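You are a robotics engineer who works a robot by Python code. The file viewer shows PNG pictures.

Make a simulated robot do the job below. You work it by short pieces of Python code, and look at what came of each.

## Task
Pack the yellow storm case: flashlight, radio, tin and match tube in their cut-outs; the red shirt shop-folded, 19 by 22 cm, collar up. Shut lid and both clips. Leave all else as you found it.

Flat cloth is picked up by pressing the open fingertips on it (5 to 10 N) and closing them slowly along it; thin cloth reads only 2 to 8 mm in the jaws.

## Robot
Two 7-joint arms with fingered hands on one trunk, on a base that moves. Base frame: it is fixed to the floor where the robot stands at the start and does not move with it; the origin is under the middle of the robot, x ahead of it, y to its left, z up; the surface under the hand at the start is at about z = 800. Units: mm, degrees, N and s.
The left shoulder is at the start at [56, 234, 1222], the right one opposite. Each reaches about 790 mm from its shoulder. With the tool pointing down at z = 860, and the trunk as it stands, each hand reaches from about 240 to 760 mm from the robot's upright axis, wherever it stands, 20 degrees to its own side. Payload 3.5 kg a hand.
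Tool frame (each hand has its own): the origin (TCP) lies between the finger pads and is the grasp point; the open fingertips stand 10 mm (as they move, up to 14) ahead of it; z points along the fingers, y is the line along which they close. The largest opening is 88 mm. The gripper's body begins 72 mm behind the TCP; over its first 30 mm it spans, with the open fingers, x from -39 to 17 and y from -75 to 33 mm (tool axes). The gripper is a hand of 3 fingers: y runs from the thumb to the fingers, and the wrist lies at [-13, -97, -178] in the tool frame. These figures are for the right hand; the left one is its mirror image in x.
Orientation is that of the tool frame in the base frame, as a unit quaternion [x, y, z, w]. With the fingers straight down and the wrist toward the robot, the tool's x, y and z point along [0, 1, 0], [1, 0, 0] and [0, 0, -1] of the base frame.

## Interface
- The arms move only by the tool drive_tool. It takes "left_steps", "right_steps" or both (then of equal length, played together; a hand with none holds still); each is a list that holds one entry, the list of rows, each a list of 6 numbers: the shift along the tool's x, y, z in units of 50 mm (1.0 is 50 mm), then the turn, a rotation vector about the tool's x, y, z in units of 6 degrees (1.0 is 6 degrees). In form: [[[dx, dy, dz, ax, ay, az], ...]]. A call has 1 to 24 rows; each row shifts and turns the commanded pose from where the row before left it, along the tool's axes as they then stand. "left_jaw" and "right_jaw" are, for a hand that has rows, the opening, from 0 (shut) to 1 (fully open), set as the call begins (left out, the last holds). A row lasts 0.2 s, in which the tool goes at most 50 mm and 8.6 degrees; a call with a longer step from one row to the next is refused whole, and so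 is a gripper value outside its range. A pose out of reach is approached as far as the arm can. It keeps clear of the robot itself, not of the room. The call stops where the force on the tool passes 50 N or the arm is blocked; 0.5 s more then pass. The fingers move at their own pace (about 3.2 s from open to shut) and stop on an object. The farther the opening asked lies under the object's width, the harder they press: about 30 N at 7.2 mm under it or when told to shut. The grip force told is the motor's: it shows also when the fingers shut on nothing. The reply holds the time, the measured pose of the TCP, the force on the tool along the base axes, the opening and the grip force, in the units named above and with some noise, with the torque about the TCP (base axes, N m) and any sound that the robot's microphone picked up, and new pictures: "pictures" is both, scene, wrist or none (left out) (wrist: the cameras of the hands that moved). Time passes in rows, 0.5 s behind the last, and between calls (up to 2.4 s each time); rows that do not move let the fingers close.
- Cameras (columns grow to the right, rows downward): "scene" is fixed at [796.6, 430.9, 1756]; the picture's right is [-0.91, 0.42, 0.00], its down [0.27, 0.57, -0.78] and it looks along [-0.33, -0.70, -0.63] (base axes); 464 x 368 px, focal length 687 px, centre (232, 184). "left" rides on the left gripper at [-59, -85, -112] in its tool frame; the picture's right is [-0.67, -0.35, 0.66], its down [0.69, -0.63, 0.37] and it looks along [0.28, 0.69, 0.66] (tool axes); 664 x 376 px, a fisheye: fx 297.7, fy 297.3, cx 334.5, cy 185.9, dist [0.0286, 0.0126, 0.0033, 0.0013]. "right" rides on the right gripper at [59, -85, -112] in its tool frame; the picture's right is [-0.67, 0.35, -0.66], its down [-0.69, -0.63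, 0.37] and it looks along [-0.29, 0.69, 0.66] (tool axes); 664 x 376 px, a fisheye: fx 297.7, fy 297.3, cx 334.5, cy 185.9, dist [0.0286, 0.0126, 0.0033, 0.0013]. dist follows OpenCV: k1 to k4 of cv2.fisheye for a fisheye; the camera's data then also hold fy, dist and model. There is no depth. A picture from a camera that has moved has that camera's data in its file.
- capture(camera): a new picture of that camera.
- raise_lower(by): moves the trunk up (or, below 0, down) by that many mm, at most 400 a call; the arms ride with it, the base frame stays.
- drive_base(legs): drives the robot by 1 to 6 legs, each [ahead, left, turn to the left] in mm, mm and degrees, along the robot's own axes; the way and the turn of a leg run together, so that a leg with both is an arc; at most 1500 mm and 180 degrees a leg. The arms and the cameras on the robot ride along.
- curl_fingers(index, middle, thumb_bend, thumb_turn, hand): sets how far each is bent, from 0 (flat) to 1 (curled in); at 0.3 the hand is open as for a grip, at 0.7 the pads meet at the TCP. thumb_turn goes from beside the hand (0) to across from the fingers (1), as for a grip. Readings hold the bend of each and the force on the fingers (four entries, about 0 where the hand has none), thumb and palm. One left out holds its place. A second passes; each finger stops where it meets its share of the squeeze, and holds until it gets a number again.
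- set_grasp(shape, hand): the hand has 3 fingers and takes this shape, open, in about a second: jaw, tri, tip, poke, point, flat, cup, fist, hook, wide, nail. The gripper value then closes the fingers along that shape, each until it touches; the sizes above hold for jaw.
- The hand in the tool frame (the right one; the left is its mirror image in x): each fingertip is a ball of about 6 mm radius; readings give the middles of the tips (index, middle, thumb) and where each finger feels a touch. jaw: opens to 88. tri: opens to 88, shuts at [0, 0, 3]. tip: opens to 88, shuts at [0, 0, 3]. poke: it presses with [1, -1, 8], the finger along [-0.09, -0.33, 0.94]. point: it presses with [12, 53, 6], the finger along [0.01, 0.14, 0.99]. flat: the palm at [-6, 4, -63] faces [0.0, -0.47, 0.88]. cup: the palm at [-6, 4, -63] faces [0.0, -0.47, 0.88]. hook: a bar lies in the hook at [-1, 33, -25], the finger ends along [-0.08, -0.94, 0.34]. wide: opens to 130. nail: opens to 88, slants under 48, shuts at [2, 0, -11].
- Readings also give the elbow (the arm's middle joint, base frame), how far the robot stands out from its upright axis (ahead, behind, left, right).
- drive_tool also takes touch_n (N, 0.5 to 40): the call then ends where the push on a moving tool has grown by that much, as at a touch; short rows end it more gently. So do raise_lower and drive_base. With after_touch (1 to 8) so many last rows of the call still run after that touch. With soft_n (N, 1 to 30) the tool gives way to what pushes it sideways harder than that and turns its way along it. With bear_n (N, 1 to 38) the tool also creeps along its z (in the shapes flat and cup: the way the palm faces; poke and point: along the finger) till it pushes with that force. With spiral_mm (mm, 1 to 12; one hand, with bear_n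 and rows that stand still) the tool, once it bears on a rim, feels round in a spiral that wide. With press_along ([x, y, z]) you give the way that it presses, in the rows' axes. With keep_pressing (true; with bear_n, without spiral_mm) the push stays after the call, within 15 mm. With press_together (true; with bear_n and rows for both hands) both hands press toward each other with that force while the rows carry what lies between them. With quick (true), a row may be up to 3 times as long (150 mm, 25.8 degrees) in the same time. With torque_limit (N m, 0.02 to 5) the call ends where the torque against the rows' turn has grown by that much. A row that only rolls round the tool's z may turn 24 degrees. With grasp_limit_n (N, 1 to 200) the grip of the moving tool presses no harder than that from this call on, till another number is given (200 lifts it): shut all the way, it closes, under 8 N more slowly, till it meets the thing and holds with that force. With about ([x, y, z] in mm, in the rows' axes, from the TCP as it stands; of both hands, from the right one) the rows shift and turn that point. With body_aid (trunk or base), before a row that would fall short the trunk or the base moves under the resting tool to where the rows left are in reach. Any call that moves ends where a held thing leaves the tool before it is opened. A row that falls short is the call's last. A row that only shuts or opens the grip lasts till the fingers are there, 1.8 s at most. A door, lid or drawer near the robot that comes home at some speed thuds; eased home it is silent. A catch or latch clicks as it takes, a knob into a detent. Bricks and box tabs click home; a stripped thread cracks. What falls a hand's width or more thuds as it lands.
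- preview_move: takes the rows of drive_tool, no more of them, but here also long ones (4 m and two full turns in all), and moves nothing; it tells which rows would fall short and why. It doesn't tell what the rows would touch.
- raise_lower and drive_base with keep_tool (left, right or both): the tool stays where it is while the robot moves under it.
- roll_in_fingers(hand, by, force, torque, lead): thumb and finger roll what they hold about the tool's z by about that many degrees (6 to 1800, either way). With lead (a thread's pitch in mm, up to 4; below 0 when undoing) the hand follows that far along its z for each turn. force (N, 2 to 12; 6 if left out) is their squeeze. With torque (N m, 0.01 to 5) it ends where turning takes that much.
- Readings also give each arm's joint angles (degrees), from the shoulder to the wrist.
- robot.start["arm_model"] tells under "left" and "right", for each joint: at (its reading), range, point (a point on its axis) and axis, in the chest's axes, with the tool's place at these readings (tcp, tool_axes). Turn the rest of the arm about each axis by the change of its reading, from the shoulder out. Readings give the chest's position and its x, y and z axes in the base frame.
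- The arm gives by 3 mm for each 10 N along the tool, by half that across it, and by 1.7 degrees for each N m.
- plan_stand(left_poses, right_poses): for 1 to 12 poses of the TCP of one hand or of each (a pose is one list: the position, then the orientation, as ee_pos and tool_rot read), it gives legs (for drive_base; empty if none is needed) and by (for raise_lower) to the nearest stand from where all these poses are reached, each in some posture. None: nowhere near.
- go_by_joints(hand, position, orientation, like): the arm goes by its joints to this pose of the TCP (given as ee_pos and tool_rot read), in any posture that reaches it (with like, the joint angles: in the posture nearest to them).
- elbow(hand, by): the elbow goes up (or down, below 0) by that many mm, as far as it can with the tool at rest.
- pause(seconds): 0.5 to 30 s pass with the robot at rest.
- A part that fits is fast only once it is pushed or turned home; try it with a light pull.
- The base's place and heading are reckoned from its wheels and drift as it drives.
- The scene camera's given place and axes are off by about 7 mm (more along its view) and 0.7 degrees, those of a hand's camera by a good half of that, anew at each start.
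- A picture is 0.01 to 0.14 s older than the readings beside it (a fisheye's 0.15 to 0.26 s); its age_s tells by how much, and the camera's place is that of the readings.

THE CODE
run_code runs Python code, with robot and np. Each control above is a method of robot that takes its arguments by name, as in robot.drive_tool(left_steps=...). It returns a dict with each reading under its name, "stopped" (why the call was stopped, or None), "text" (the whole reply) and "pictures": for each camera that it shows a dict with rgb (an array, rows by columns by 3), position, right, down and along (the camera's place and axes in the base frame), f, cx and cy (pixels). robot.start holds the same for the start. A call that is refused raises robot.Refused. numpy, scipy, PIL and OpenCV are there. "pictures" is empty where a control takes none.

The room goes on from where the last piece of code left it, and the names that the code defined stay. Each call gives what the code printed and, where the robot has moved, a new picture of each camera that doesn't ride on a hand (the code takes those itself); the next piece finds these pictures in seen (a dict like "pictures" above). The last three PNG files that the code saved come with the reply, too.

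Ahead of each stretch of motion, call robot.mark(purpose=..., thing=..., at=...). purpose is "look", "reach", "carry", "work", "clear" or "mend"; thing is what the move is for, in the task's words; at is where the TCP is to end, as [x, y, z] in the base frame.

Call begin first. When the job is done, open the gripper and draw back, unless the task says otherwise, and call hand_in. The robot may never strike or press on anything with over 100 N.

Request:
begin()

```text
The code runs in /workdir/runs/start0.
t: 0.0
left_ee_pos: [540.4, -70.8, 1174.6]
left_tool_rot: [0.707, 0.707, 0.001, -0.001]
left_wrist_force: [0.0, 0.0, 0.0]
left_wrist_torque: [0.0, 0.0, 0.0]
left_grip_width: 87.6
left_gripper_force: 0.0
left_shape: jaw
left_bend: [0.3, 0.3, 0.3, 0.97]
left_finger forces: [0.1, 0.1, 0.1, 0.0, 0.0, 0.1]
left_fingertips: [[-5.2, 49.4, 1.8], [8.8, 49.2, 2.7], [-0.4, -50.2, 1.4]]
left_joint angles: [93.6, 13.5, -43.0, 75.4, 90.3, -132.2, 110.9]
left_elbow: [354.0, 185.0, 1224.0]
right_ee_pos: [312.9, -445.7, 1035.8]
right_tool_rot: [0.706, 0.708, -0.001, -0.001]
right_wrist_force: [0.0, 0.0, 0.0]
right_wrist_torque: [0.0, 0.0, 0.0]
right_grip_width: 87.6
right_gripper_force: 0.0
right_shape: jaw
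right_bend: [0.3, 0.3, 0.3, 0.97]
right_finger forces: [0.1, 0.0, 0.0, 0.1, 0.1, 0.1]
right_fingertips: [[4.4, 49.1, 1.8], [-8.5, 49.6, 2.5], [0.6, -49.9, 0.9]]
right_joint angles: [41.1, 137.2, -67.2, 136.0, 89.0, -17.2, 36.8]
right_elbow: [-13.0, -470.0, 1392.0]
trunk travel left (down, up): [-281.0, 173.0]
robot x, y, heading: [-1.7, -3.2, 0.0]
stands out: [600.0, 230.0, 300.0, 540.0]
chest position: [-3.0, -2.1, 1205.5]
chest axes: [[0.9965, 0.0002, -0.0831], [0.0, 1.0, 0.0018], [0.0831, -0.0018, 0.9965]]
at 0 s; pictures: scene
```

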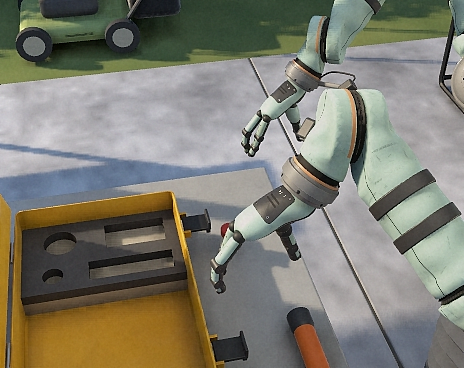

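```python
from PIL import Image
import json
print(robot.start.keys())
print(robot.start['arm_model'])
def save(p,name,scale=2):
    im=Image.fromarray(np.asarray(p['rgb']).astype(np.uint8))
    im=im.resize((im.width*scale,im.height*scale),Image.LANCZOS)
    im.save(name)
P={}
for c in ['scene','left','right']:
    r=robot.capture(camera=c)
    p=r['pictures'][c]
    P[c]=p
    print(c,{k:v for k,v in p.items() if k!='rgb'})
    save(p,f'{c}0.png',2 if c!='scene' else 3)
```

```text
dict_keys(['stopped', 'text', 't', 'left_ee_pos', 'left_tool_rot', 'left_wrist_force', 'left_wrist_torque', 'left_grip_width', 'left_gripper_force', 'left_shape', 'left_bend', 'left_finger forces', 'left_fingertips', 'left_joint angles', 'left_elbow', 'right_ee_pos', 'right_tool_rot', 'right_wrist_force', 'right_wrist_torque', 'right_grip_width', 'right_gripper_force', 'right_shape', 'right_bend', 'right_finger forces', 'right_fingertips', 'right_joint angles', 'right_elbow', 'trunk travel left (down, up)', 'robot x, y, heading', 'stands out', 'chest position', 'chest axes', 'pictures', 'arm_model'])
{'left': {'at': [93.57, 13.48, -42.96, 75.38, 90.3, -132.22, 110.86], 'range': [[-66.0, 170.0], [-23.0, 147.0], [-147.0, 147.0], [2.0, 144.0], [-164.0, 164.0], [-164.0, 164.0], [-172.0, 172.0]], 'point': [[37.4, 175.2, 0.7], [57.3, 236.3, 20.9], [147.2, 229.1, 24.7], [354.5, 187.2, 48.0], [398.0, 113.0, 90.4], [429.8, -53.5, 185.6], [466.5, -53.6, 144.7]], 'axis': [[0.0005, -0.9559, -0.2938], [-0.0642, -0.2932, 0.9539], [-0.9959, 0.0802, -0.0424], [-0.0031, -0.4973, -0.8676], [-0.1637, 0.8561, -0.4902], [-0.9361, 0.3088, -0.1685], [-0.6676, 0.0023, 0.7445]], 'slides': [False, False, False, False, False, False, False], 'tcp': [541.5, -66.6, 16.7], 'tool_axes': [[0.001, 1.0, -0.0022], [0.9964, -0.0008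, 0.0851], [0.0851, -0.0023, -0.9964]]}, 'right': {'at': [41.11, 137.17, -67.19, 136.0, 88.95, -17.25, 36.81], 'range': [[-66.0, 170.0], [-23.0, 147.0], [-147.0, 147.0], [2.0, 144.0], [-164.0, 164.0], [-164.0, 164.0], [-172.0, 172.0]], 'point': [[37.4, -170.9, 1.3], [50.4, -236.8, 6.2], [20.6, -301.4, 61.8], [-25.3, -467.8, 186.2], [58.7, -480.9, 141.8], [215.2, -454.2, 29.6], [251.8, -454.3, -11.4]], 'axis': [[-0.0008, -0.9548, 0.2972], [-0.7521, -0.1953, -0.6294], [-0.3299, -0.7152, 0.6162], [0.4722, 0.4402, 0.7637], [0.8052, 0.1372, -0.5769], [0.7208, -0.6927, -0.0257], [0.6656, -0.0017, -0.7463]], 'slides': [False, False, False, False, False, False, False], 'tcp': [326.4, -442.0, -139.7], 'tool_axes': [[-0.0009, 1.0, -0.0031], [0.9966, 0.0012, 0.0825], [0.0825, -0.003, -0.9966]]}}
scene {'position': array([ 796.6,  430.9, 1756. ]), 'right': array([-0.9076,  0.4198,  0.    ]), 'down': array([ 0.265 ,  0.5729, -0.7756]), 'along': array([-0.3256, -0.704 , -0.6312]), 'f': 686.7, 'cx': 232.0, 'cy': 184.0, 'age_s': 0.031}
left {'position': array([ 455.4, -130.5, 1285.6]), 'right': array([-0.3497, -0.6687, -0.6562]), 'down': array([-0.6284,  0.6869, -0.3651]), 'along': array([ 0.6948,  0.2847, -0.6604]), 'f': 297.7, 'cx': 334.5, 'cy': 185.9, 'fy': 297.3, 'dist': array([0.0286, 0.0126, 0.0033, 0.0013]), 'model': 'fisheye', 'age_s': 0.209}
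right {'position': array([ 228. , -387.1, 1147.9]), 'right': array([ 0.3506, -0.67  ,  0.6544]), 'down': array([-0.6303, -0.6856, -0.3642]), 'along': array([ 0.6926, -0.2848, -0.6627]), 'f': 297.7, 'cx': 334.5, 'cy': 185.9, 'fy': 297.3, 'dist': array([0.0286, 0.0126, 0.0033, 0.0013]), 'model': 'fisheye', 'age_s': 0.191}
at 0 s; pictures: scene0.png, left0.png, right0.png
```

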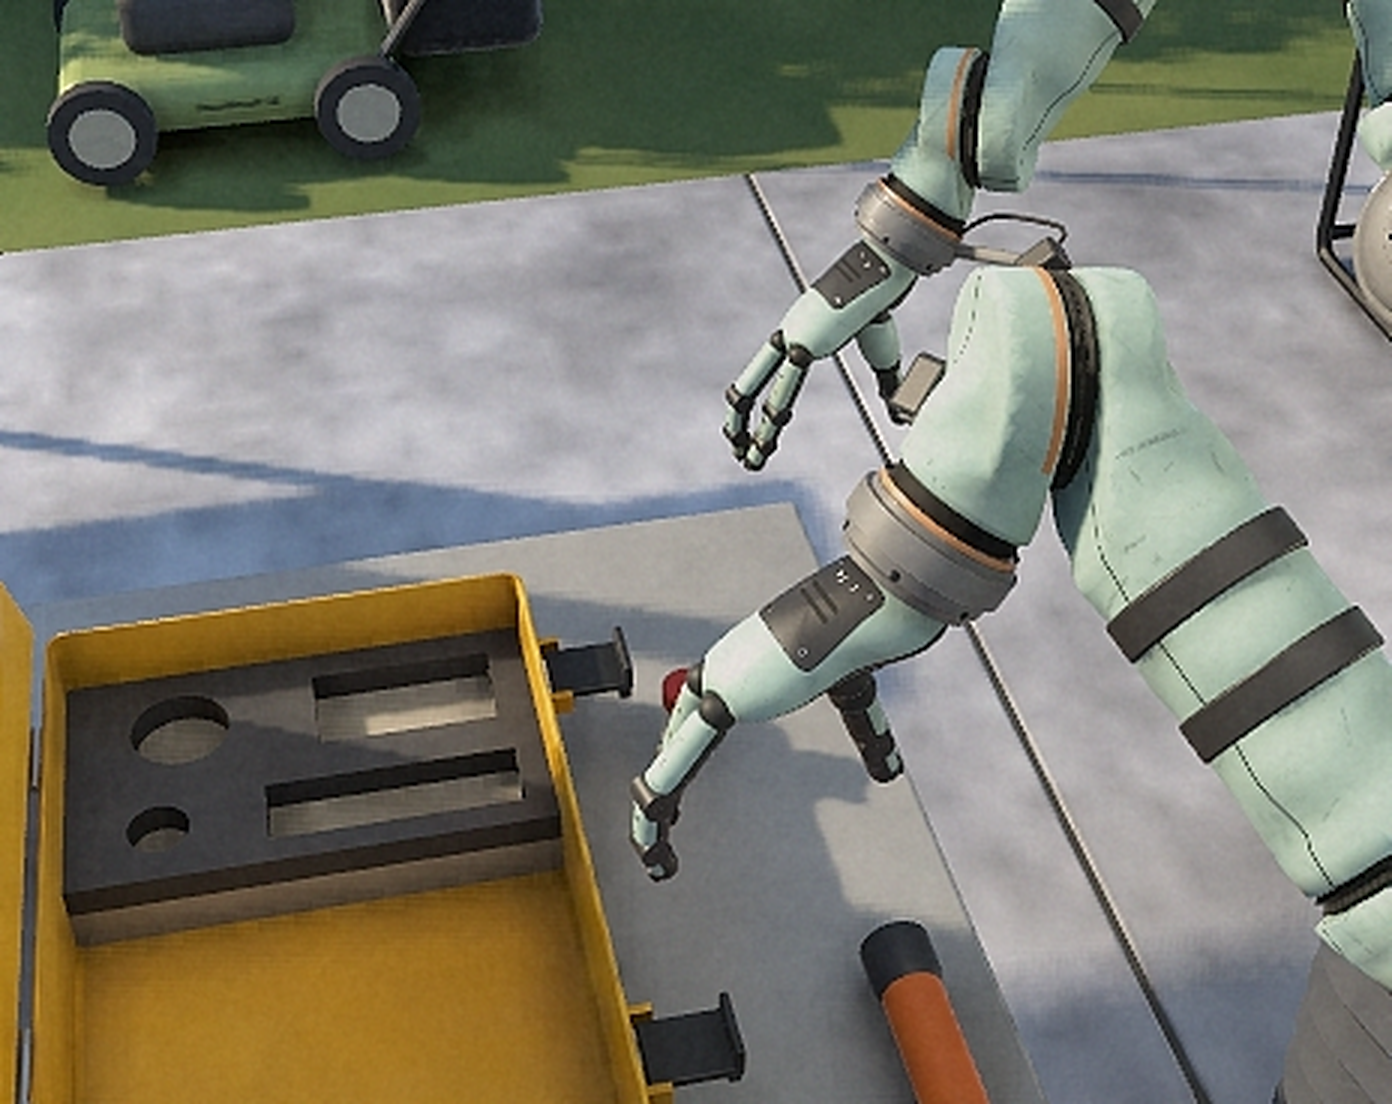

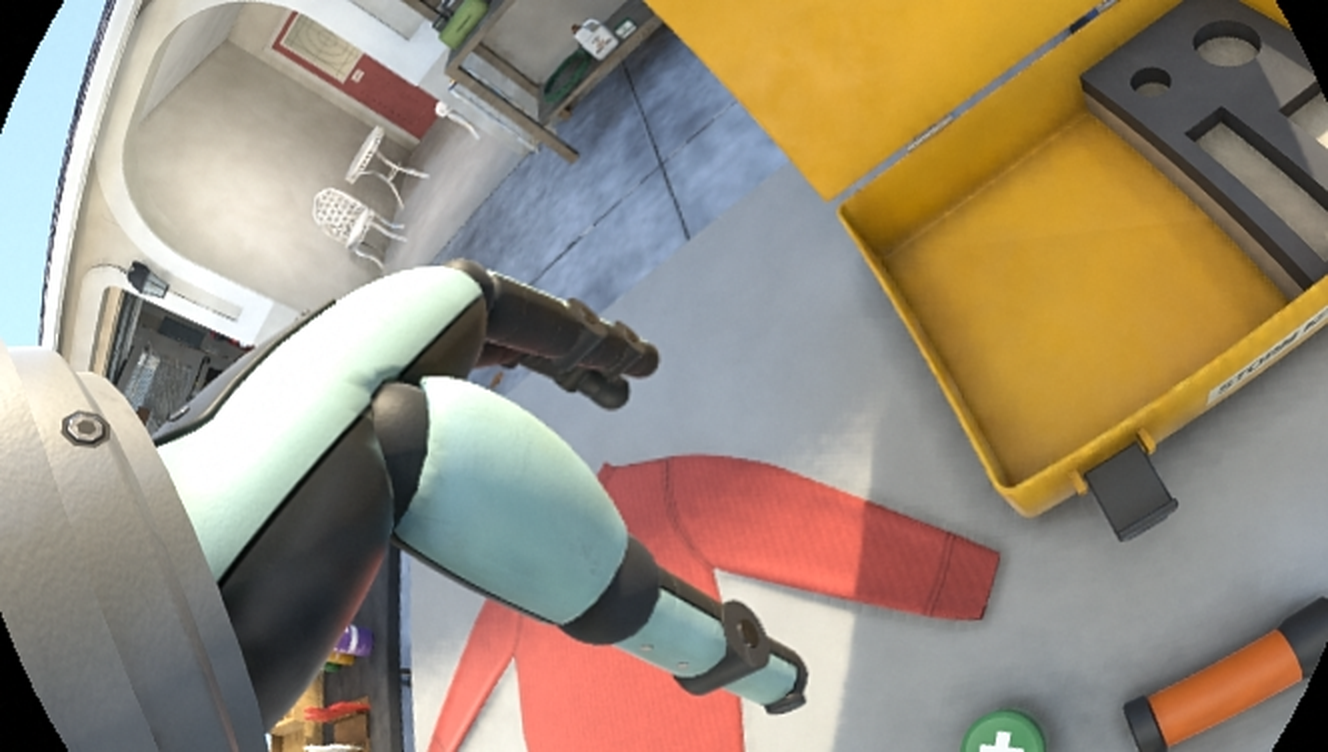

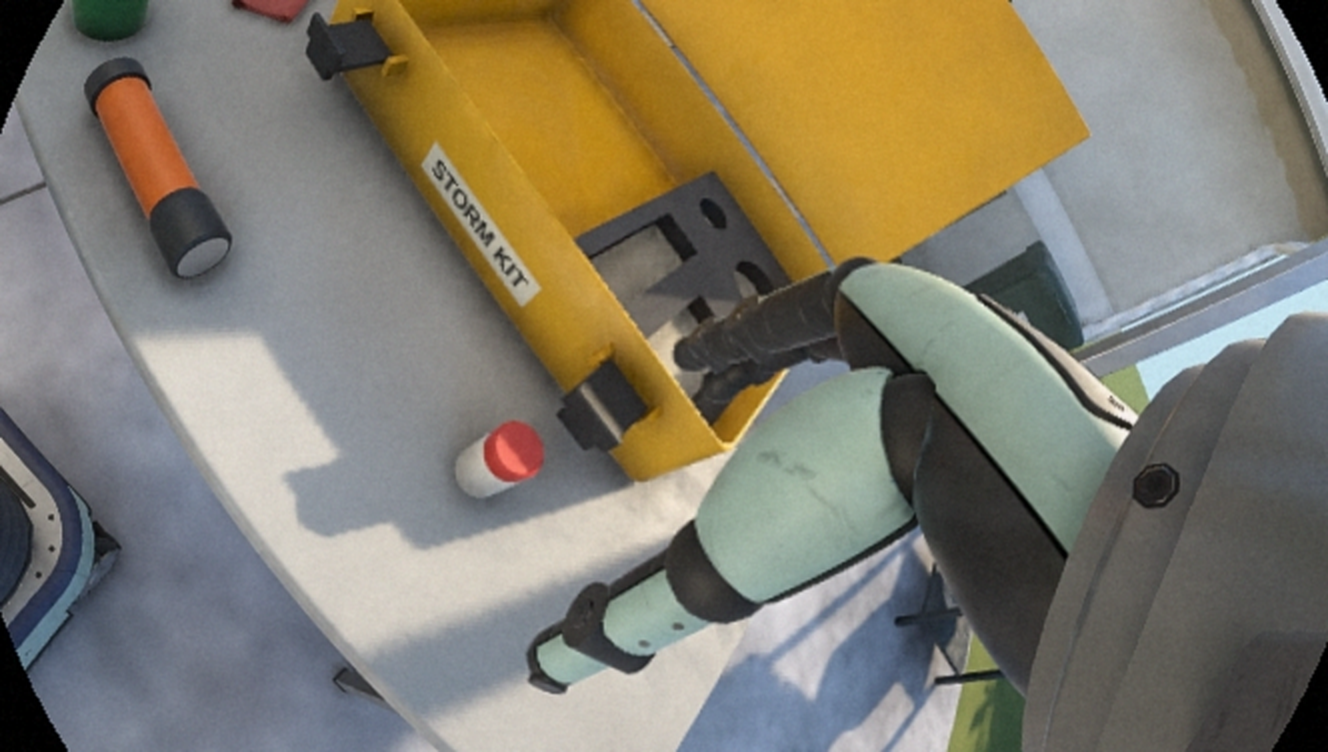

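```python
import cv2
from scipy.spatial.transform import Rotation as Rot
np.set_printoptions(precision=1,suppress=True,linewidth=150)
def proj(p,X):
    X=np.asarray(X,float)
    d=X-np.array(p['position'])
    x=d@np.array(p['right']);y=d@np.array(p['down']);z=d@np.array(p['along'])
    if p.get('model')=='fisheye':
        r=np.hypot(x,y);th=np.arctan2(r,z);k=p['dist']
        thd=th*(1+k[0]*th**2+k[1]*th**4+k[2]*th**6+k[3]*th**8)
        s=thd/np.maximum(r,1e-9)
        return np.stack([p['cx']+p['f']*x*s,p['cy']+p['fy']*y*s],-1)
    z=np.where(z>1e-6,z,1e-6)
    return np.stack([p['cx']+p['f']*x/z,p['cy']+p['f']*y/z],-1)
def ray(p,u,v):
    if p.get('model')=='fisheye':
        a=(u-p['cx'])/p['f'];b=(v-p['cy'])/p['fy'];thd=np.hypot(a,b);k=p['dist'];th=thd
        for _ in range(30):
            f=th*(1+k[0]*th**2+k[1]*th**4+k[2]*th**6+k[3]*th**8)-thd
            df=1+3*k[0]*th**2+5*k[1]*th**4+7*k[2]*th**6+9*k[3]*th**8
            th-=f/df
        s=np.sin(th)/max(thd,1e-9)
        d=a*s*np.array(p['right'])+b*s*np.array(p['down'])+np.cos(th)*np.array(p['along'])
    else:
        d=(u-p['cx'])/p['f']*np.array(p['right'])+(v-p['cy'])/p['f']*np.array(p['down'])+np.array(p['along'])
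    return d/np.linalg.norm(d)
def onz(p,u,v,z,s=1):
    if s!=1: u=(u+.5)/s-.5;v=(v+.5)/s-.5
    d=ray(p,u,v);o=np.array(p['position']);return o+d*(z-o[2])/d[2]
def tri(obs):
    A=np.zeros((3,3));b=np.zeros(3);L=[]
    for ob in obs:
        p,u,v=ob[:3];s=ob[3] if len(ob)>3 else 1
        u=(u+.5)/s-.5;v=(v+.5)/s-.5
        d=ray(p,u,v);o=np.array(p['position']);M=np.eye(3)-np.outer(d,d);A+=M;b+=M@o;L.append((M,o))
    X=np.linalg.solve(A,b)
    return X,[round(float(np.linalg.norm(M@(X-o))),1) for M,o in L]
def ortho(p,z,xr,yr,res=1.0,name=None,grid=50):
    # picture up = +x, left = +y
    xs=np.arange(xr[1],xr[0],-res);ys=np.arange(yr[1],yr[0],-res)
    X,Y=np.meshgrid(xs,ys,indexing='ij')
    uv=proj(p,np.stack([X,Y,np.full_like(X,z)],-1)).astype(np.float32)
    im=cv2.remap(np.asarray(p['rgb']).astype(np.uint8),uv[...,0],uv[...,1],cv2.INTER_CUBIC)
    im=np.ascontiguousarray(im)
    if grid:
        ov=im.copy()
        for x in range(int(np.ceil(xr[0]/grid))*grid,int(xr[1])+1,grid):
            r=int(round((xr[1]-x)/res));cv2.line(ov,(0,r),(im.shape[1],r),(0,255,255),1)
        for y in range(int(np.ceil(yr[0]/grid))*grid,int(yr[1])+1,grid):
            c=int(round((yr[1]-y)/res));cv2.line(ov,(c,0),(c,im.shape[0]),(0,255,255),1)
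        im=cv2.addWeighted(ov,.3,im,.7,0)
        for x in range(int(np.ceil(xr[0]/grid))*grid,int(xr[1])+1,grid):
            r=int(round((xr[1]-x)/res));cv2.putText(im,str(x),(2,r-2),0,.4,(0,0,255),1)
        for y in range(int(np.ceil(yr[0]/grid))*grid,int(yr[1])+1,grid):
            c=int(round((yr[1]-y)/res));cv2.putText(im,str(y),(c+2,12),0,.4,(0,0,255),1)
    if name: Image.fromarray(im).save(name)
    return im
def crop(p,u0,v0,u1,v1,s,name):
    im=Image.fromarray(np.asarray(p['rgb']).astype(np.uint8)).crop((u0,v0,u1,v1))
    im=im.resize((im.width*s,im.height*s),Image.BICUBIC);im.save(name)
for c in P: ortho(P[c],800,(100,1000),(-600,800),1.0,f'o_{c}.png')
```

```text
at 0 s; pictures: o_scene.png, o_left.png, o_right.png
```

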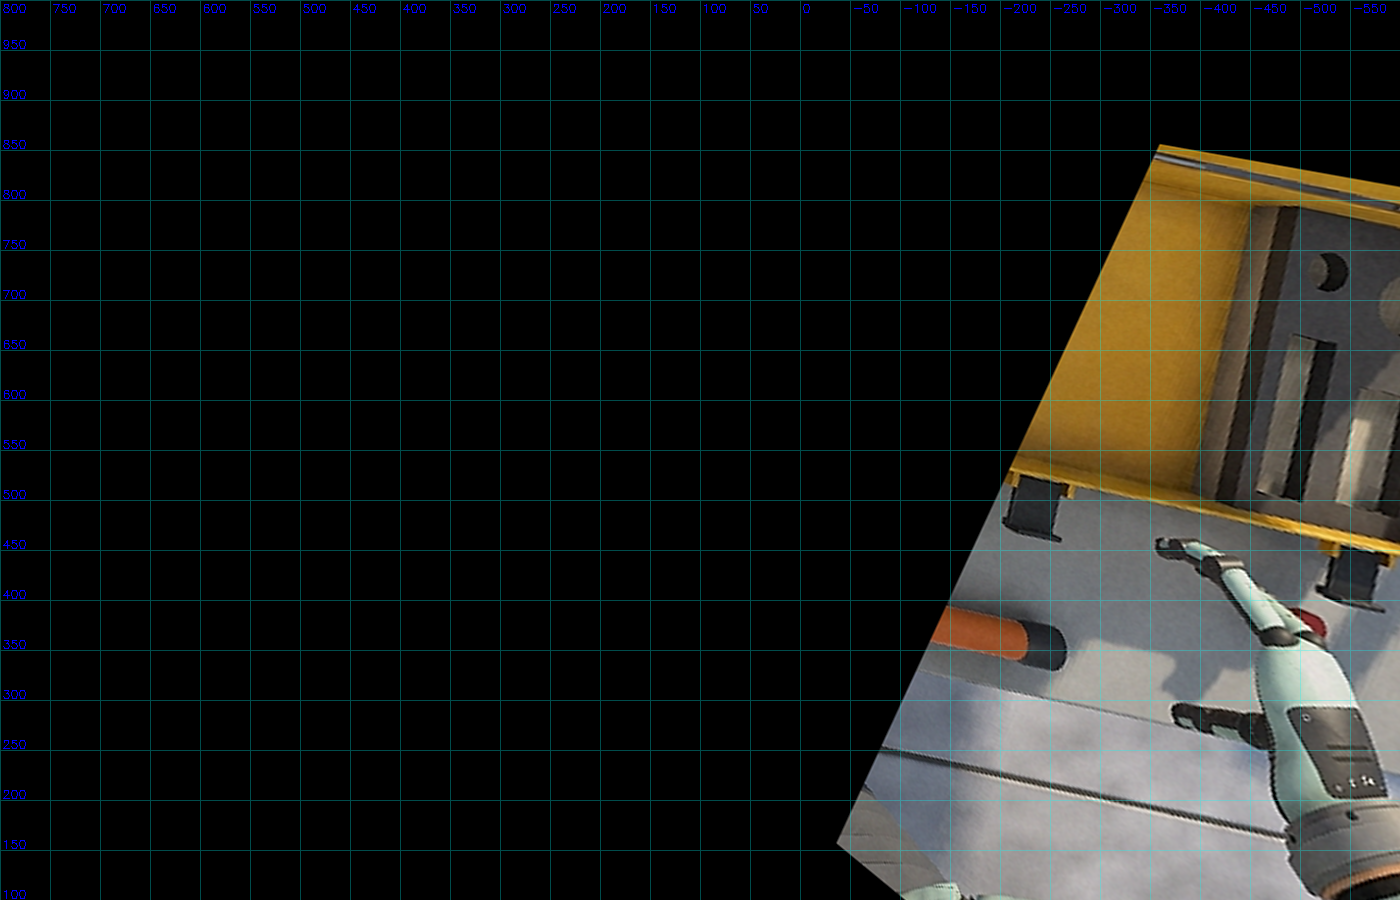

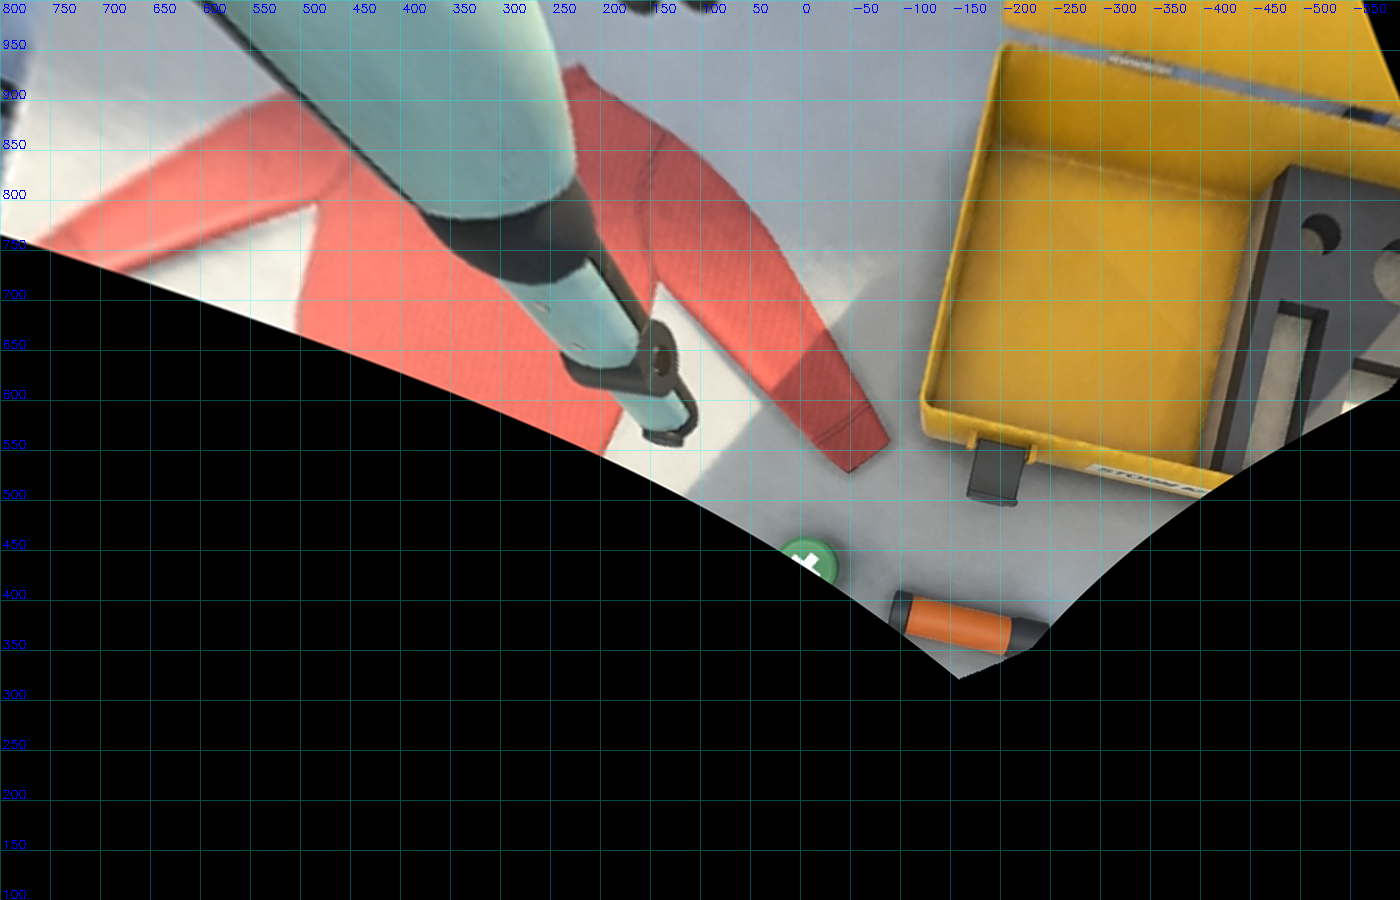

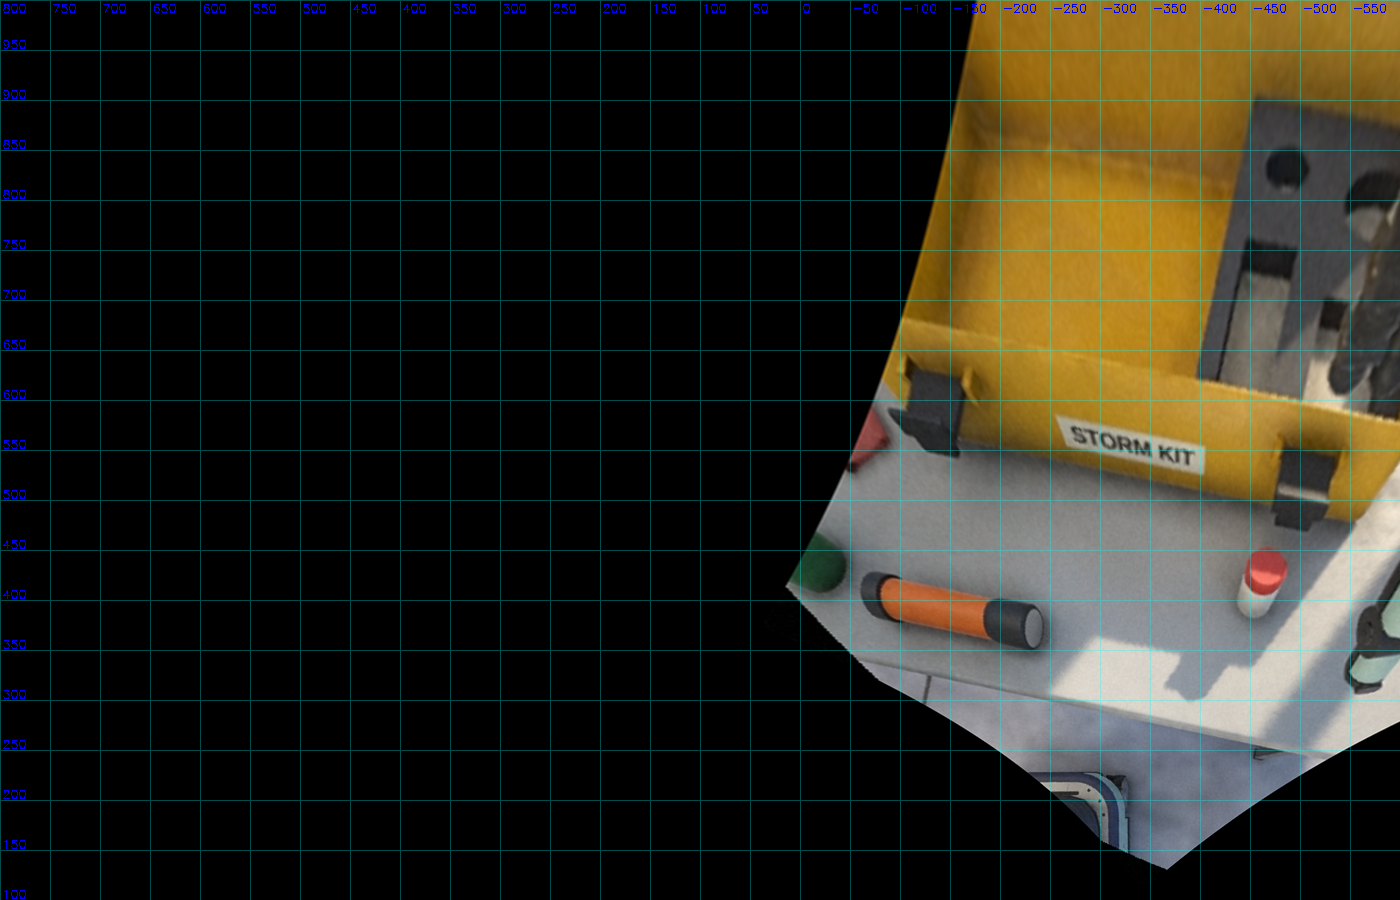

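```python
def cap(c,n=4):
    ims=[];ps=[]
    for i in range(n):
        p=robot.capture(camera=c)['pictures'][c];ims.append(np.asarray(p['rgb']).astype(np.float32));ps.append(p)
    q=dict(ps[-1]);q['rgb']=np.clip(np.mean(ims,0)+.5,0,255).astype(np.uint8)
    for k in ['position','right','down','along']: q[k]=np.mean([p[k] for p in ps],0)
    for k in ['right','down','along']: q[k]=q[k]/np.linalg.norm(q[k])
    q['cam']=c
    return q
S0=cap('scene',8);L0=cap('left',6);R0=cap('right',6)
def zoom(p,u0,v0,u1,v1,s,name,step=20,gain=1.0,gamma=1.0,pts=None):
    a=np.asarray(p['rgb']).astype(np.float32)/255
    a=np.clip((a**gamma)*gain,0,1)
    im=Image.fromarray((a*255).astype(np.uint8)).crop((u0,v0,u1,v1))
    im=np.array(im.resize((im.width*s,im.height*s),Image.BICUBIC))
    if step:
        for u in range(int(np.ceil(u0/step))*step,u1,step):
            c=int((u-u0+.5)*s);cv2.line(im,(c,0),(c,8),(0,255,255),1);cv2.putText(im,str(u),(c+2,20),0,.4,(0,255,255),1)
        for v in range(int(np.ceil(v0/step))*step,v1,step):
            c=int((v-v0+.5)*s);cv2.line(im,(0,c),(8,c),(0,255,255),1);cv2.putText(im,str(v),(10,c+4),0,.4,(0,255,255),1)
    if pts is not None:
        for pl in pts:
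            uv=proj(p,np.asarray(pl,float)).reshape(-1,2)
            q=((uv-[u0,v0]+.5)*s-.5)
            if len(q)==1: cv2.drawMarker(im,tuple(int(round(t)) for t in q[0]),(255,0,255),cv2.MARKER_CROSS,10,1)
            else: cv2.polylines(im,[np.round(q*16).astype(np.int32)],False,(0,255,0),1,cv2.LINE_AA,4)
    Image.fromarray(im).save(name)
zoom(S0,0,170,260,368,6,'a.png',gamma=.7)
zoom(L0,400,0,664,280,5,'b.png',gamma=.7)
zoom(R0,140,0,440,260,5,'c.png',gamma=.7)
```

```text
at 0 s; pictures: a.png, b.png, c.png
```

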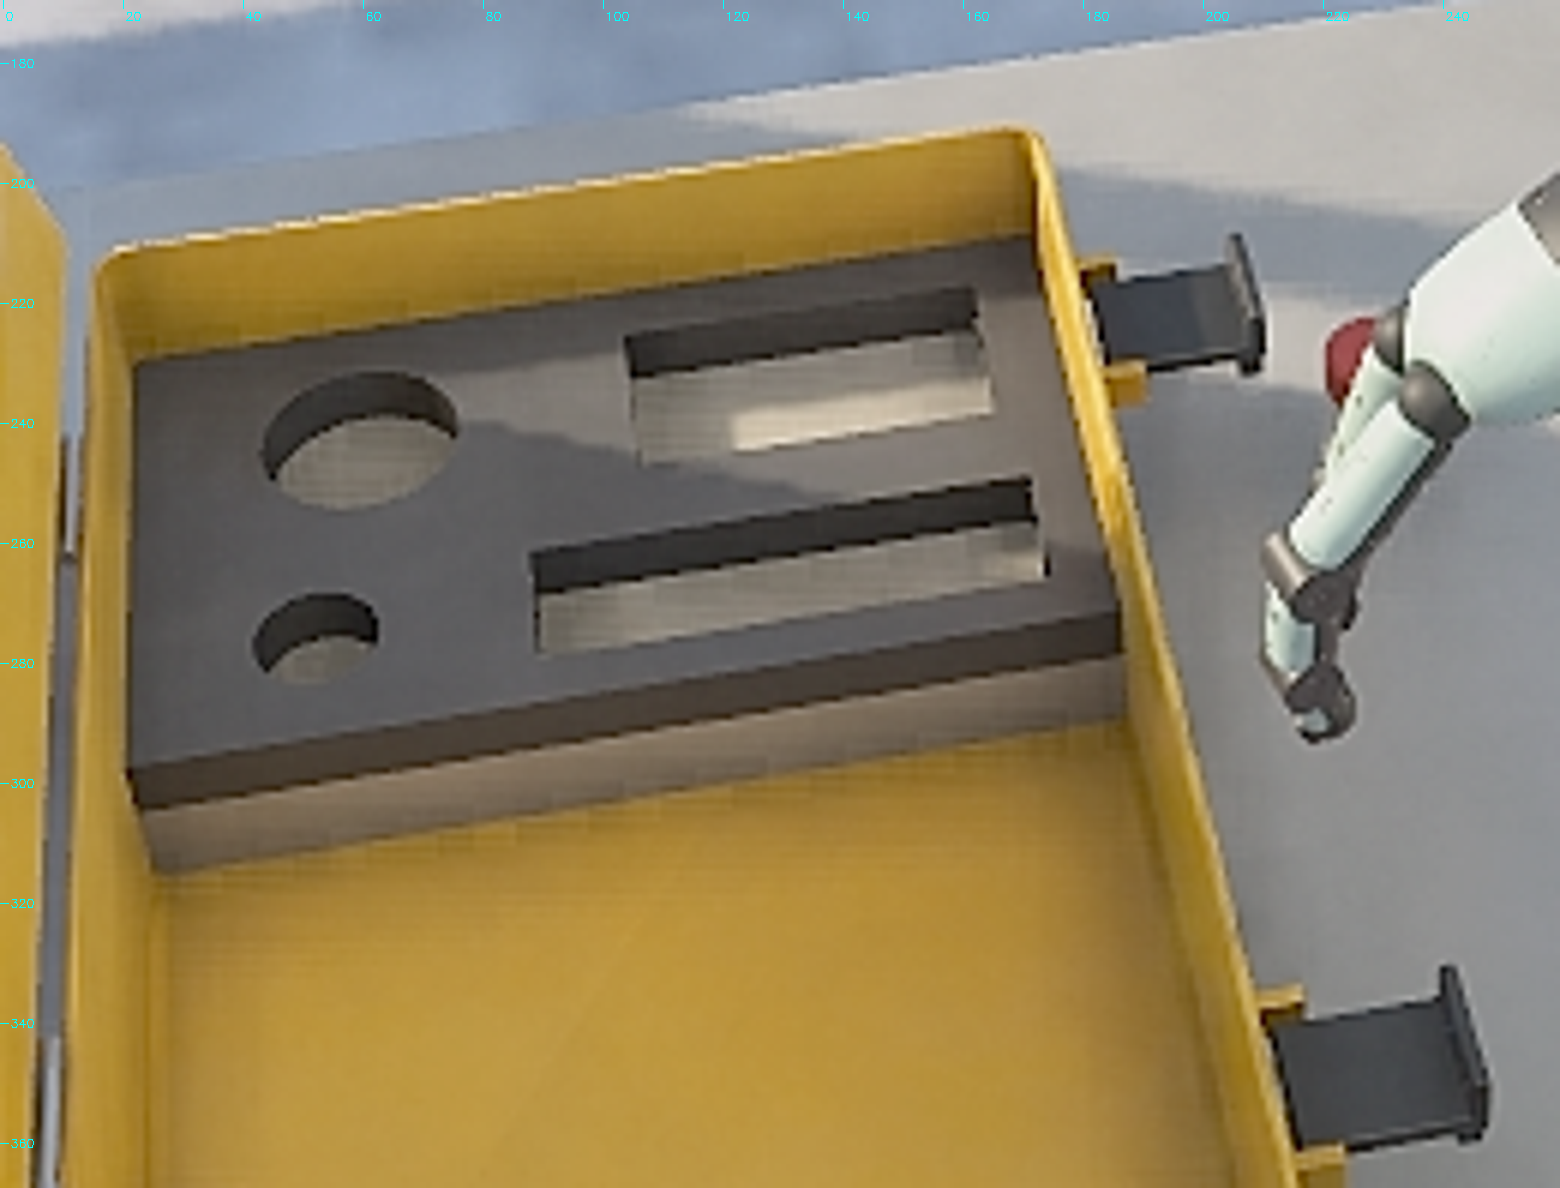

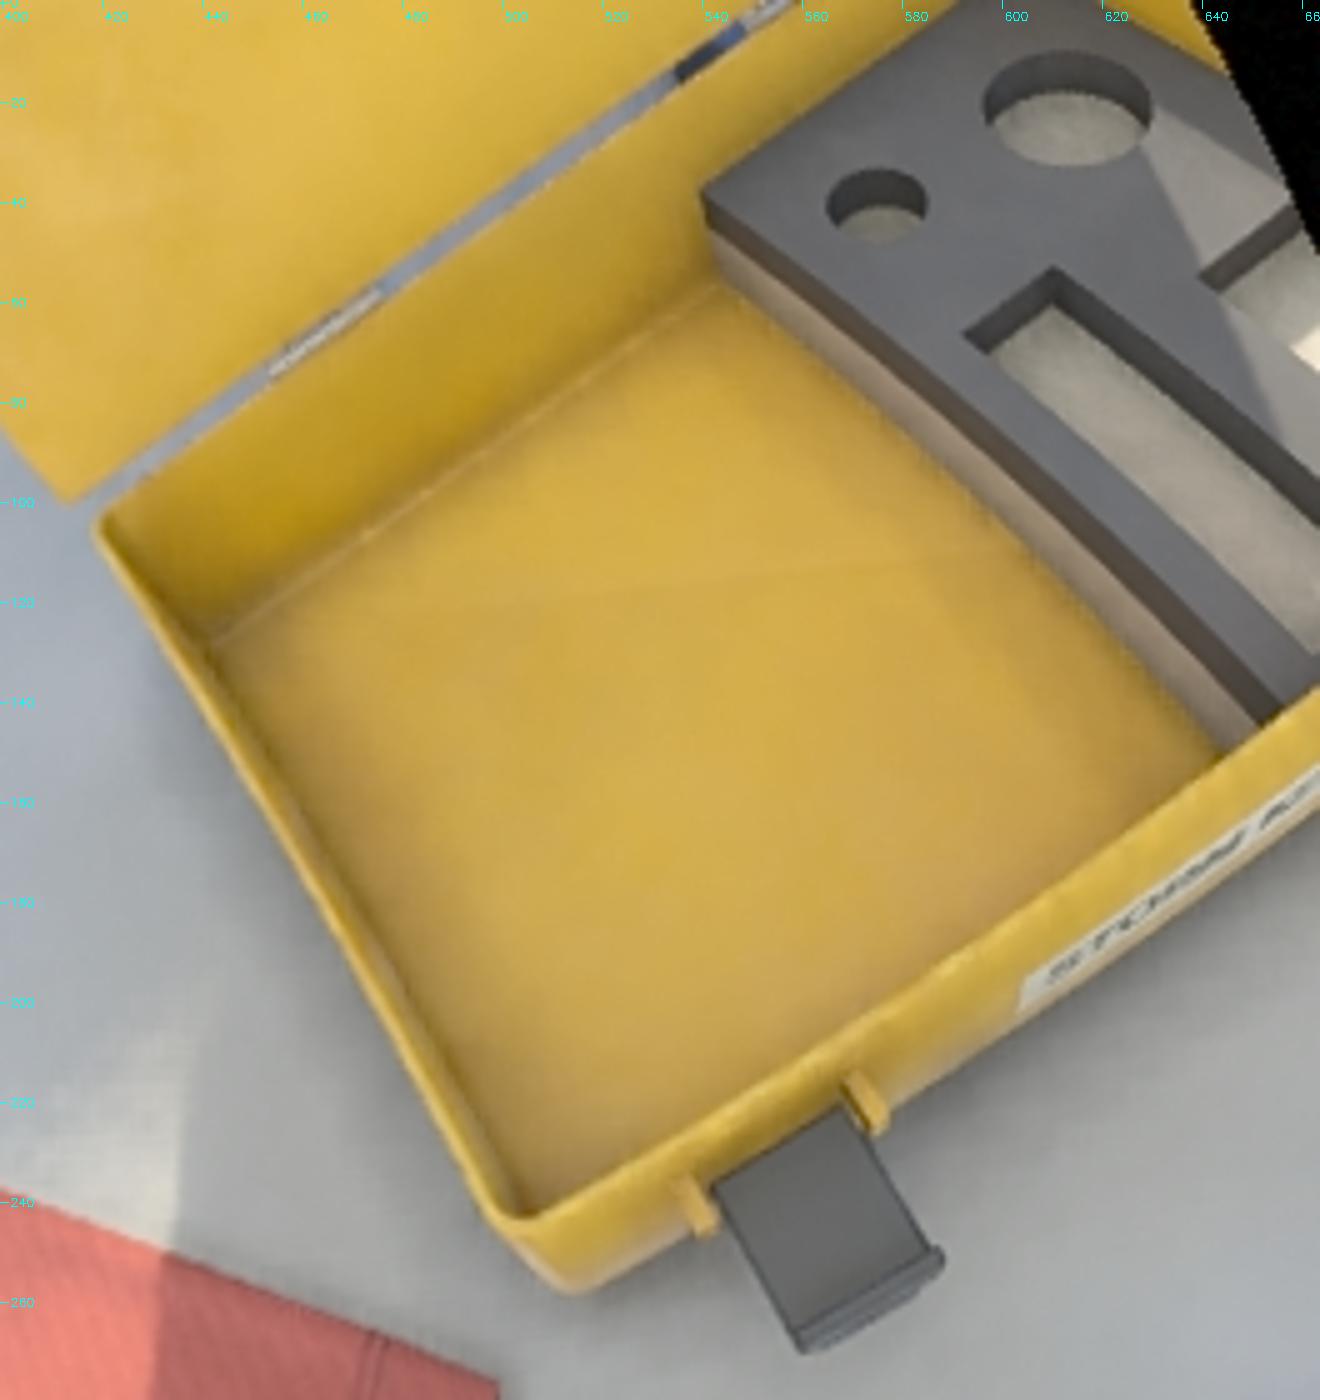

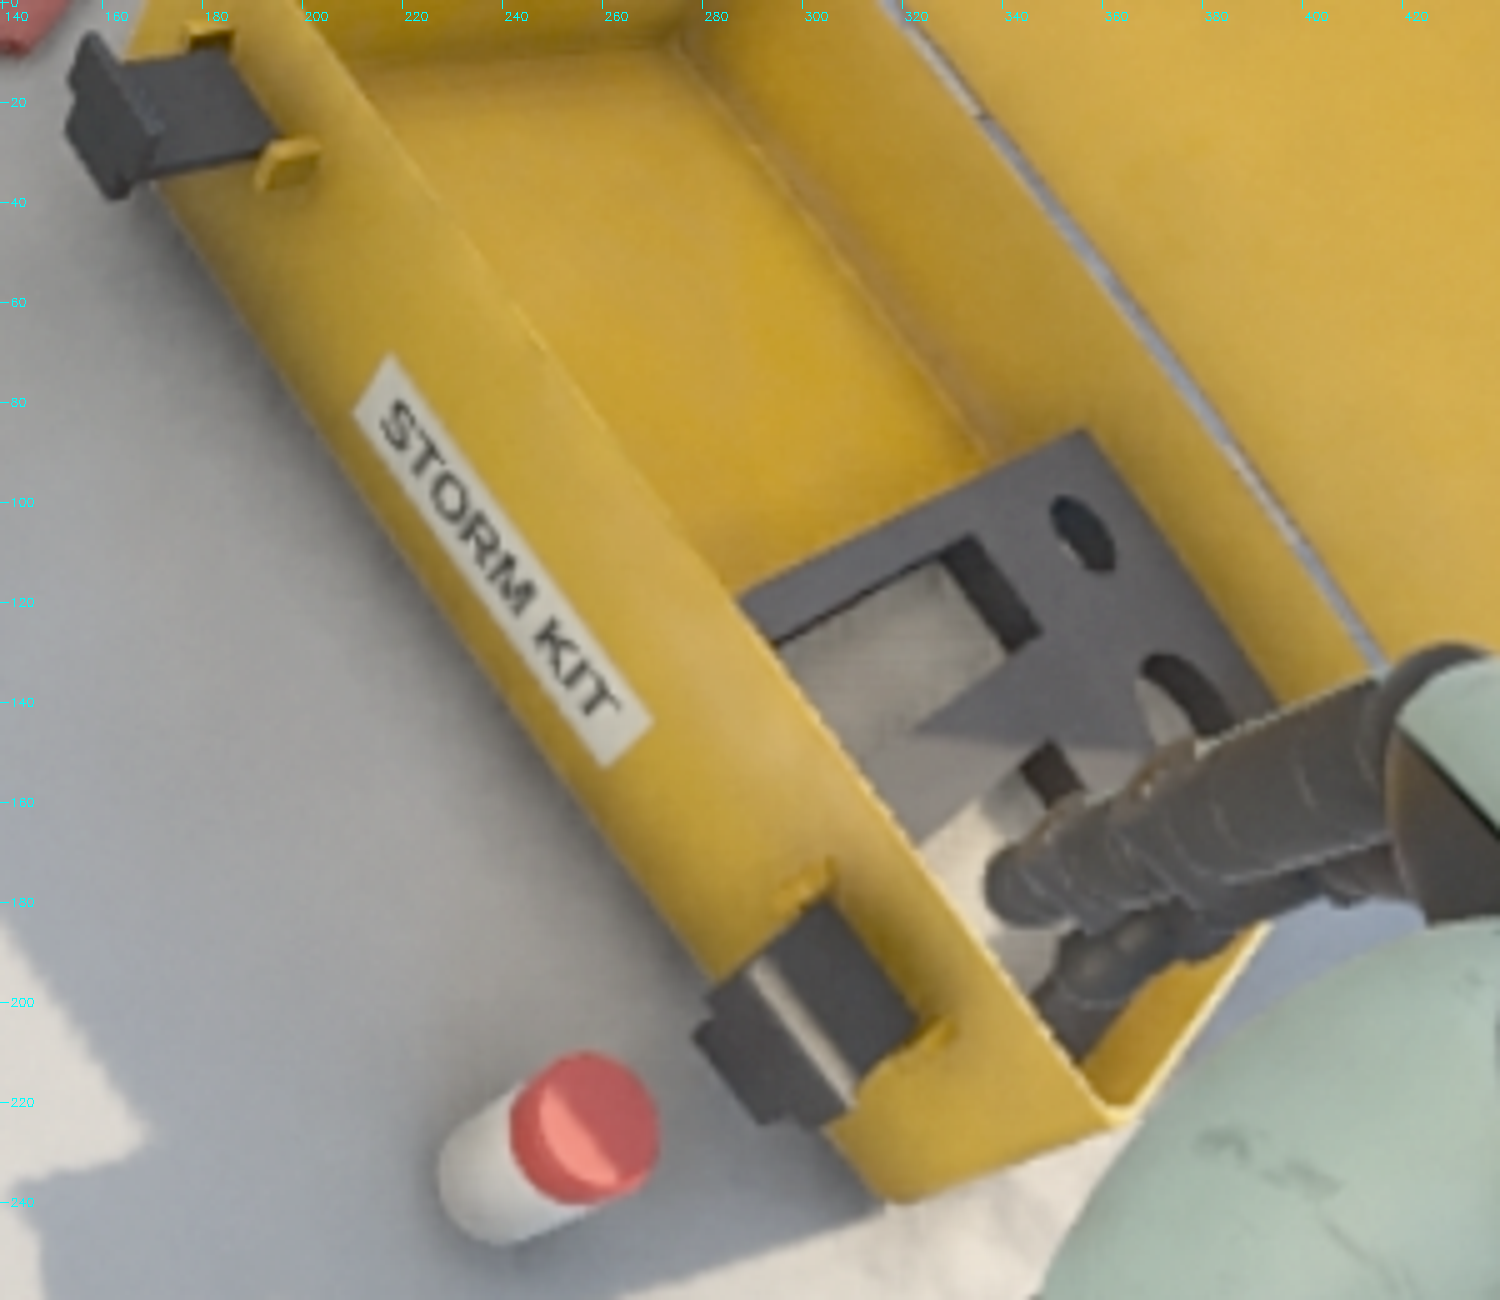

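```python
def Z(p,u0,v0,s): return lambda x,y:(p,u0+(x+.5)/s-.5,v0+(y+.5)/s-.5)
s_=Z(S0,0,170,6);l_=Z(L0,400,0,5);r_=Z(R0,140,0,5)
F={'FBL':[s_(126,770),l_(700,190),r_(1085,428)],
'flBL':[s_(540,657),l_(962,335),r_(972,533)],
'flBR':[s_(528,552),l_(1055,266),r_(1043,632)],
'raBL':[s_(640,466),l_(1197,277),r_(1052,740)],
'small':[s_(316,638),l_(878,205),r_(1084,534)],
'big':[s_(360,441),l_(1068,107)],
'rimFR':[s_(1030,132),r_(1120,1120)],
'lugLR':[s_(1298,990),l_(878,1110),r_(270,148)],
'labelTL':[l_(1022,982),r_(390,352)],
'labelBL':[l_(1016,1016),r_(352,411)],
'floorBL':[l_(205,648),r_(675,42)],
}
for k,o in F.items():
    X,e=tri(o);print(k,X,e, 'LR:',tri([q for q in o if q[0] is not S0])[0] if sum(q[0] is not S0 for q in o)>1 else '')
```

```text
FBL [ 792.8 -445.5  856.3] [2.0, 2.9, 1.4] LR: [ 787.6 -444.2  860.6]
flBL [ 672.9 -437.1  856.9] [1.6, 2.2, 1.0] LR: [ 669.6 -436.2  860.1]
flBR [ 663.7 -480.1  857. ] [1.9, 2.9, 1.4] LR: [ 659.2 -478.   861.1]
raBL [ 622.3 -502.6  857.2] [2.0, 2.5, 1.3] LR: [ 618.9 -500.9  861. ]
small [ 730.6 -471.7  857.3] [1.9, 2.9, 1.6] LR: [ 725.3 -469.6  861.7]
big [ 699.3 -557.7  849.5] [0.9, 0.9] LR: 
rimFR [ 473.  -552.4  902. ] [1.7, 1.7] LR: 
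lugLR [ 527.1 -214.4  878.4] [1.0, 1.7, 0.8] LR: [ 526.8 -214.9  879.4]
labelTL [ 528.1 -275.1  855. ] [1.1, 1.1] LR: [ 528.1 -275.1  855. ]
labelBL [ 527.1 -275.1  828.8] [1.0, 1.0] LR: [ 527.1 -275.1  828.8]
floorBL [ 845.2 -188.8  813.9] [0.7, 0.7] LR: [ 845.2 -188.8  813.9]
at 0 s; pictures: none, as the robot has not moved
```

```python
from scipy.spatial.transform import Slerp
TH=-11.8
def T2B(u,v,z=None):
    c,s=np.cos(np.radians(TH)),np.sin(np.radians(TH))
    return np.array([c*u-s*v,s*u+c*v]+([] if z is None else [z]))
def B2T(X):
    X=np.asarray(X,float);c,s=np.cos(np.radians(TH)),np.sin(np.radians(TH))
    return np.array([c*X[0]+s*X[1],-s*X[0]+c*X[1]]+list(X[2:]))
RD=Rot.from_matrix(np.array([[0,1,0],[1,0,0],[0,0,-1.]]))
def ori(yaw,pitch=0,roll=0):
    # yaw: heading of tool y; pitch>0: fingers lean toward tool +y (ahead); roll: about tool y
    return Rot.from_euler('z',yaw,degrees=True)*RD*Rot.from_euler('x',-pitch,degrees=True)*Rot.from_euler('y',roll,degrees=True)
ST=dict(robot.start)
def upd(r):
    global ST
    ST.update({k:v for k,v in r.items() if k not in('pictures',)});return r
def pose(h): return np.array(ST[h+'_ee_pos'],float),Rot.from_quat(ST[h+'_tool_rot'])
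def brief(r,hs=('left','right')):
    print('t',r.get('t'),'stopped:',r.get('stopped'))
    for h in hs:
        p,R=pose(h);M=R.as_matrix()
        print(' ',h,'pos',p,'T',B2T(p),'yaw %.1f'%np.degrees(np.arctan2(M[1,1],M[0,1])),'z',np.round(M[:,2],3).tolist(),'F',r[h+'_wrist_force'],'w',r[h+'_grip_width'],'gf',r[h+'_gripper_force'],'ff',r[h+'_finger forces'])
    extra=[l for l in r['text'].split('\n') if not any(l.startswith(k) for k in('t:','left_','right_','trunk travel','robot x','stands out','chest'))]
    if extra: print('  ',' | '.join(extra))
def dense(start,wps,blend=40):
    # polyline through waypoints, corners rounded
    Ps=[np.array(start[0],float)]+[np.array(w[0],float) for w in wps]
    Rs=[start[1]]
    for w in wps: Rs.append(w[1] if w[1] is not None else Rs[-1])
    n=len(Ps)
    cost=[max(np.linalg.norm(Ps[i+1]-Ps[i]),np.degrees((Rs[i].inv()*Rs[i+1]).magnitude())*50/8.6,1e-3) for i in range(n-1)]
    s=np.r_[0,np.cumsum(cost)]
    sl=Slerp(s,Rot.concatenate(Rs))
    def lin(t): return np.array([np.interp(t,s,[p[k] for p in Ps]) for k in range(3)]),sl(float(np.clip(t,0,s[-1])))
    def f(t):
        for i in range(1,n-1):
            b=min(blend,cost[i-1]/2,cost[i]/2)
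            if b>0 and abs(t-s[i])<b:
                a=(t-s[i]+b)/(2*b);p0,r0=lin(s[i]-b);p2,r2=lin(s[i]+b)
                p=(1-a)**2*p0+2*a*(1-a)*Ps[i]+a*a*p2
                w=(1-a)**2*(Rs[i].inv()*r0).as_rotvec()+a*a*(Rs[i].inv()*r2).as_rotvec()
                return p,Rs[i]*Rot.from_rotvec(w)
        return lin(t)
    return f,s[-1]
def prof(n,e0=2,e1=2):
    v=np.ones(n)
    for i in range(n):
        v[i]=min(1,(i+1)/(e0+1),(n-i)/(e1+1))
    return np.r_[0,np.cumsum(v)]/v.sum()
def nrows(L,step,e0=2,e1=2):
    n=1
    while np.diff(prof(n,e0,e1)).max()*L>step: n+=1
    return n
def rows_from(poses):
    rows=[]
    for (p0,r0),(p1,r1) in zip(poses[:-1],poses[1:]):
        rows.append([float(x) for x in np.r_[r0.inv().apply(p1-p0)/50,np.degrees((r0.inv()*r1).as_rotvec())/6]])
    return rows
def plan(left=None,right=None,step=45,blend=40,n=None,e0=2,e1=2,starts={}):
    fs={h:dense(starts.get(h,pose(h)),w,blend) for h,w in(('left',left),('right',right)) if w}
    if n is None: n=max(nrows(L,step,e0,e1) for f,L in fs.values())
    pr=prof(n,e0,e1)
    return {h:rows_from([f(t*L) for t in pr]) for h,(f,L) in fs.items()}
def pv(left=None,right=None,**k):
    k.setdefault('n',20);k.setdefault('e0',0);k.setdefault('e1',0)
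    R_=plan(left,right,**k)
    r=robot.preview_move(**{h+'_steps':[v] for h,v in R_.items()})
    print(r['text']);return r
def run_rows(R_,hold=0,quiet=False,**kw):
    R_={h:v+[[0.]*6]*hold for h,v in R_.items()}
    n=len(next(iter(R_.values())));k=int(np.ceil(n/24));cuts=np.linspace(0,n,k+1).round().astype(int)
    for a,b in zip(cuts[:-1],cuts[1:]):
        r=upd(robot.drive_tool(**{h+'_steps':[v[a:b]] for h,v in R_.items()},**kw))
        if r['stopped']: break
    if not quiet: brief(r,tuple(R_))
    return r
def go(left=None,right=None,step=45,blend=40,n=None,e0=2,e1=2,hold=0,starts={},**kw):
    return run_rows(plan(left,right,step,blend,n,e0,e1,starts),hold,**kw)
def mark(purpose,thing,at): robot.mark(purpose=purpose,thing=thing,at=[float(x) for x in at])
print(ori(0,20).as_matrix().round(2))
pv(left=[((430,380,1200),ori(5))])
def pl(p,R): return [float(x) for x in np.r_[p,R.as_quat()]]
r=robot.plan_stand(right_poses=[pl(T2B(409,-73,820),ori(TH)),pl(T2B(663,-313,865),ori(TH+90)),pl(T2B(650,-388,880),ori(TH+90)),pl(T2B(429,74,840),ori(TH)),pl(T2B(801,-400,870),ori(TH)),pl(T2B(485,-364,850),ori(TH)),pl(T2B(811,-313,880),ori(TH))])
print(r['text'])
```

```text
[[ 0.   0.9  0.3]
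 [ 1.   0.   0. ]
 [ 0.   0.3 -0.9]]
every row is in reach
left fingertips at the last pose, as now bent (base frame): [[479.0, 381.0, 1198.0], [479.0, 395.0, 1197.0], [380.0, 377.0, 1199.0]]
legs: [[150.0, -75.0, 0.0]]
by: 0.0
at 0 s; pictures: scene
```

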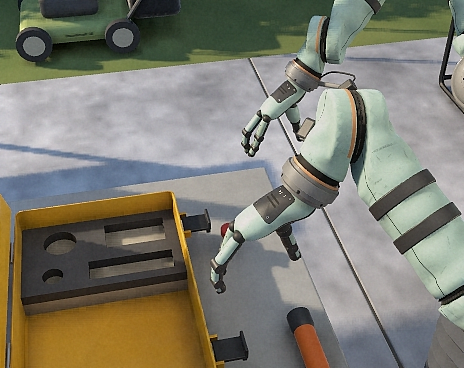

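```python
mark('look','radio and red shirt',(430,380,1200))
r=go(left=[((430,380,1200),ori(5))])
L1=cap('left',6)
save(L1,'a.png',2)
ortho(L1,800,(200,1100),(-400,900),1.0,'b.png')
```

```text
t 3.6 stopped: None
  left pos [ 429.2  381.7 1200.7] T [ 342.1  461.4 1200.7] yaw 4.6 z [-0.001, -0.001, -1.0] F [0.0, -0.9, -1.2] w 87.6 gf 0.1 ff [0.0, 0.0, 0.0, 0.0, 0.0, 0.0]
   left joints allow a turn about the tool's z of: [80.0, -60.0]
at 4 s; pictures: scene, a.png, b.png
```

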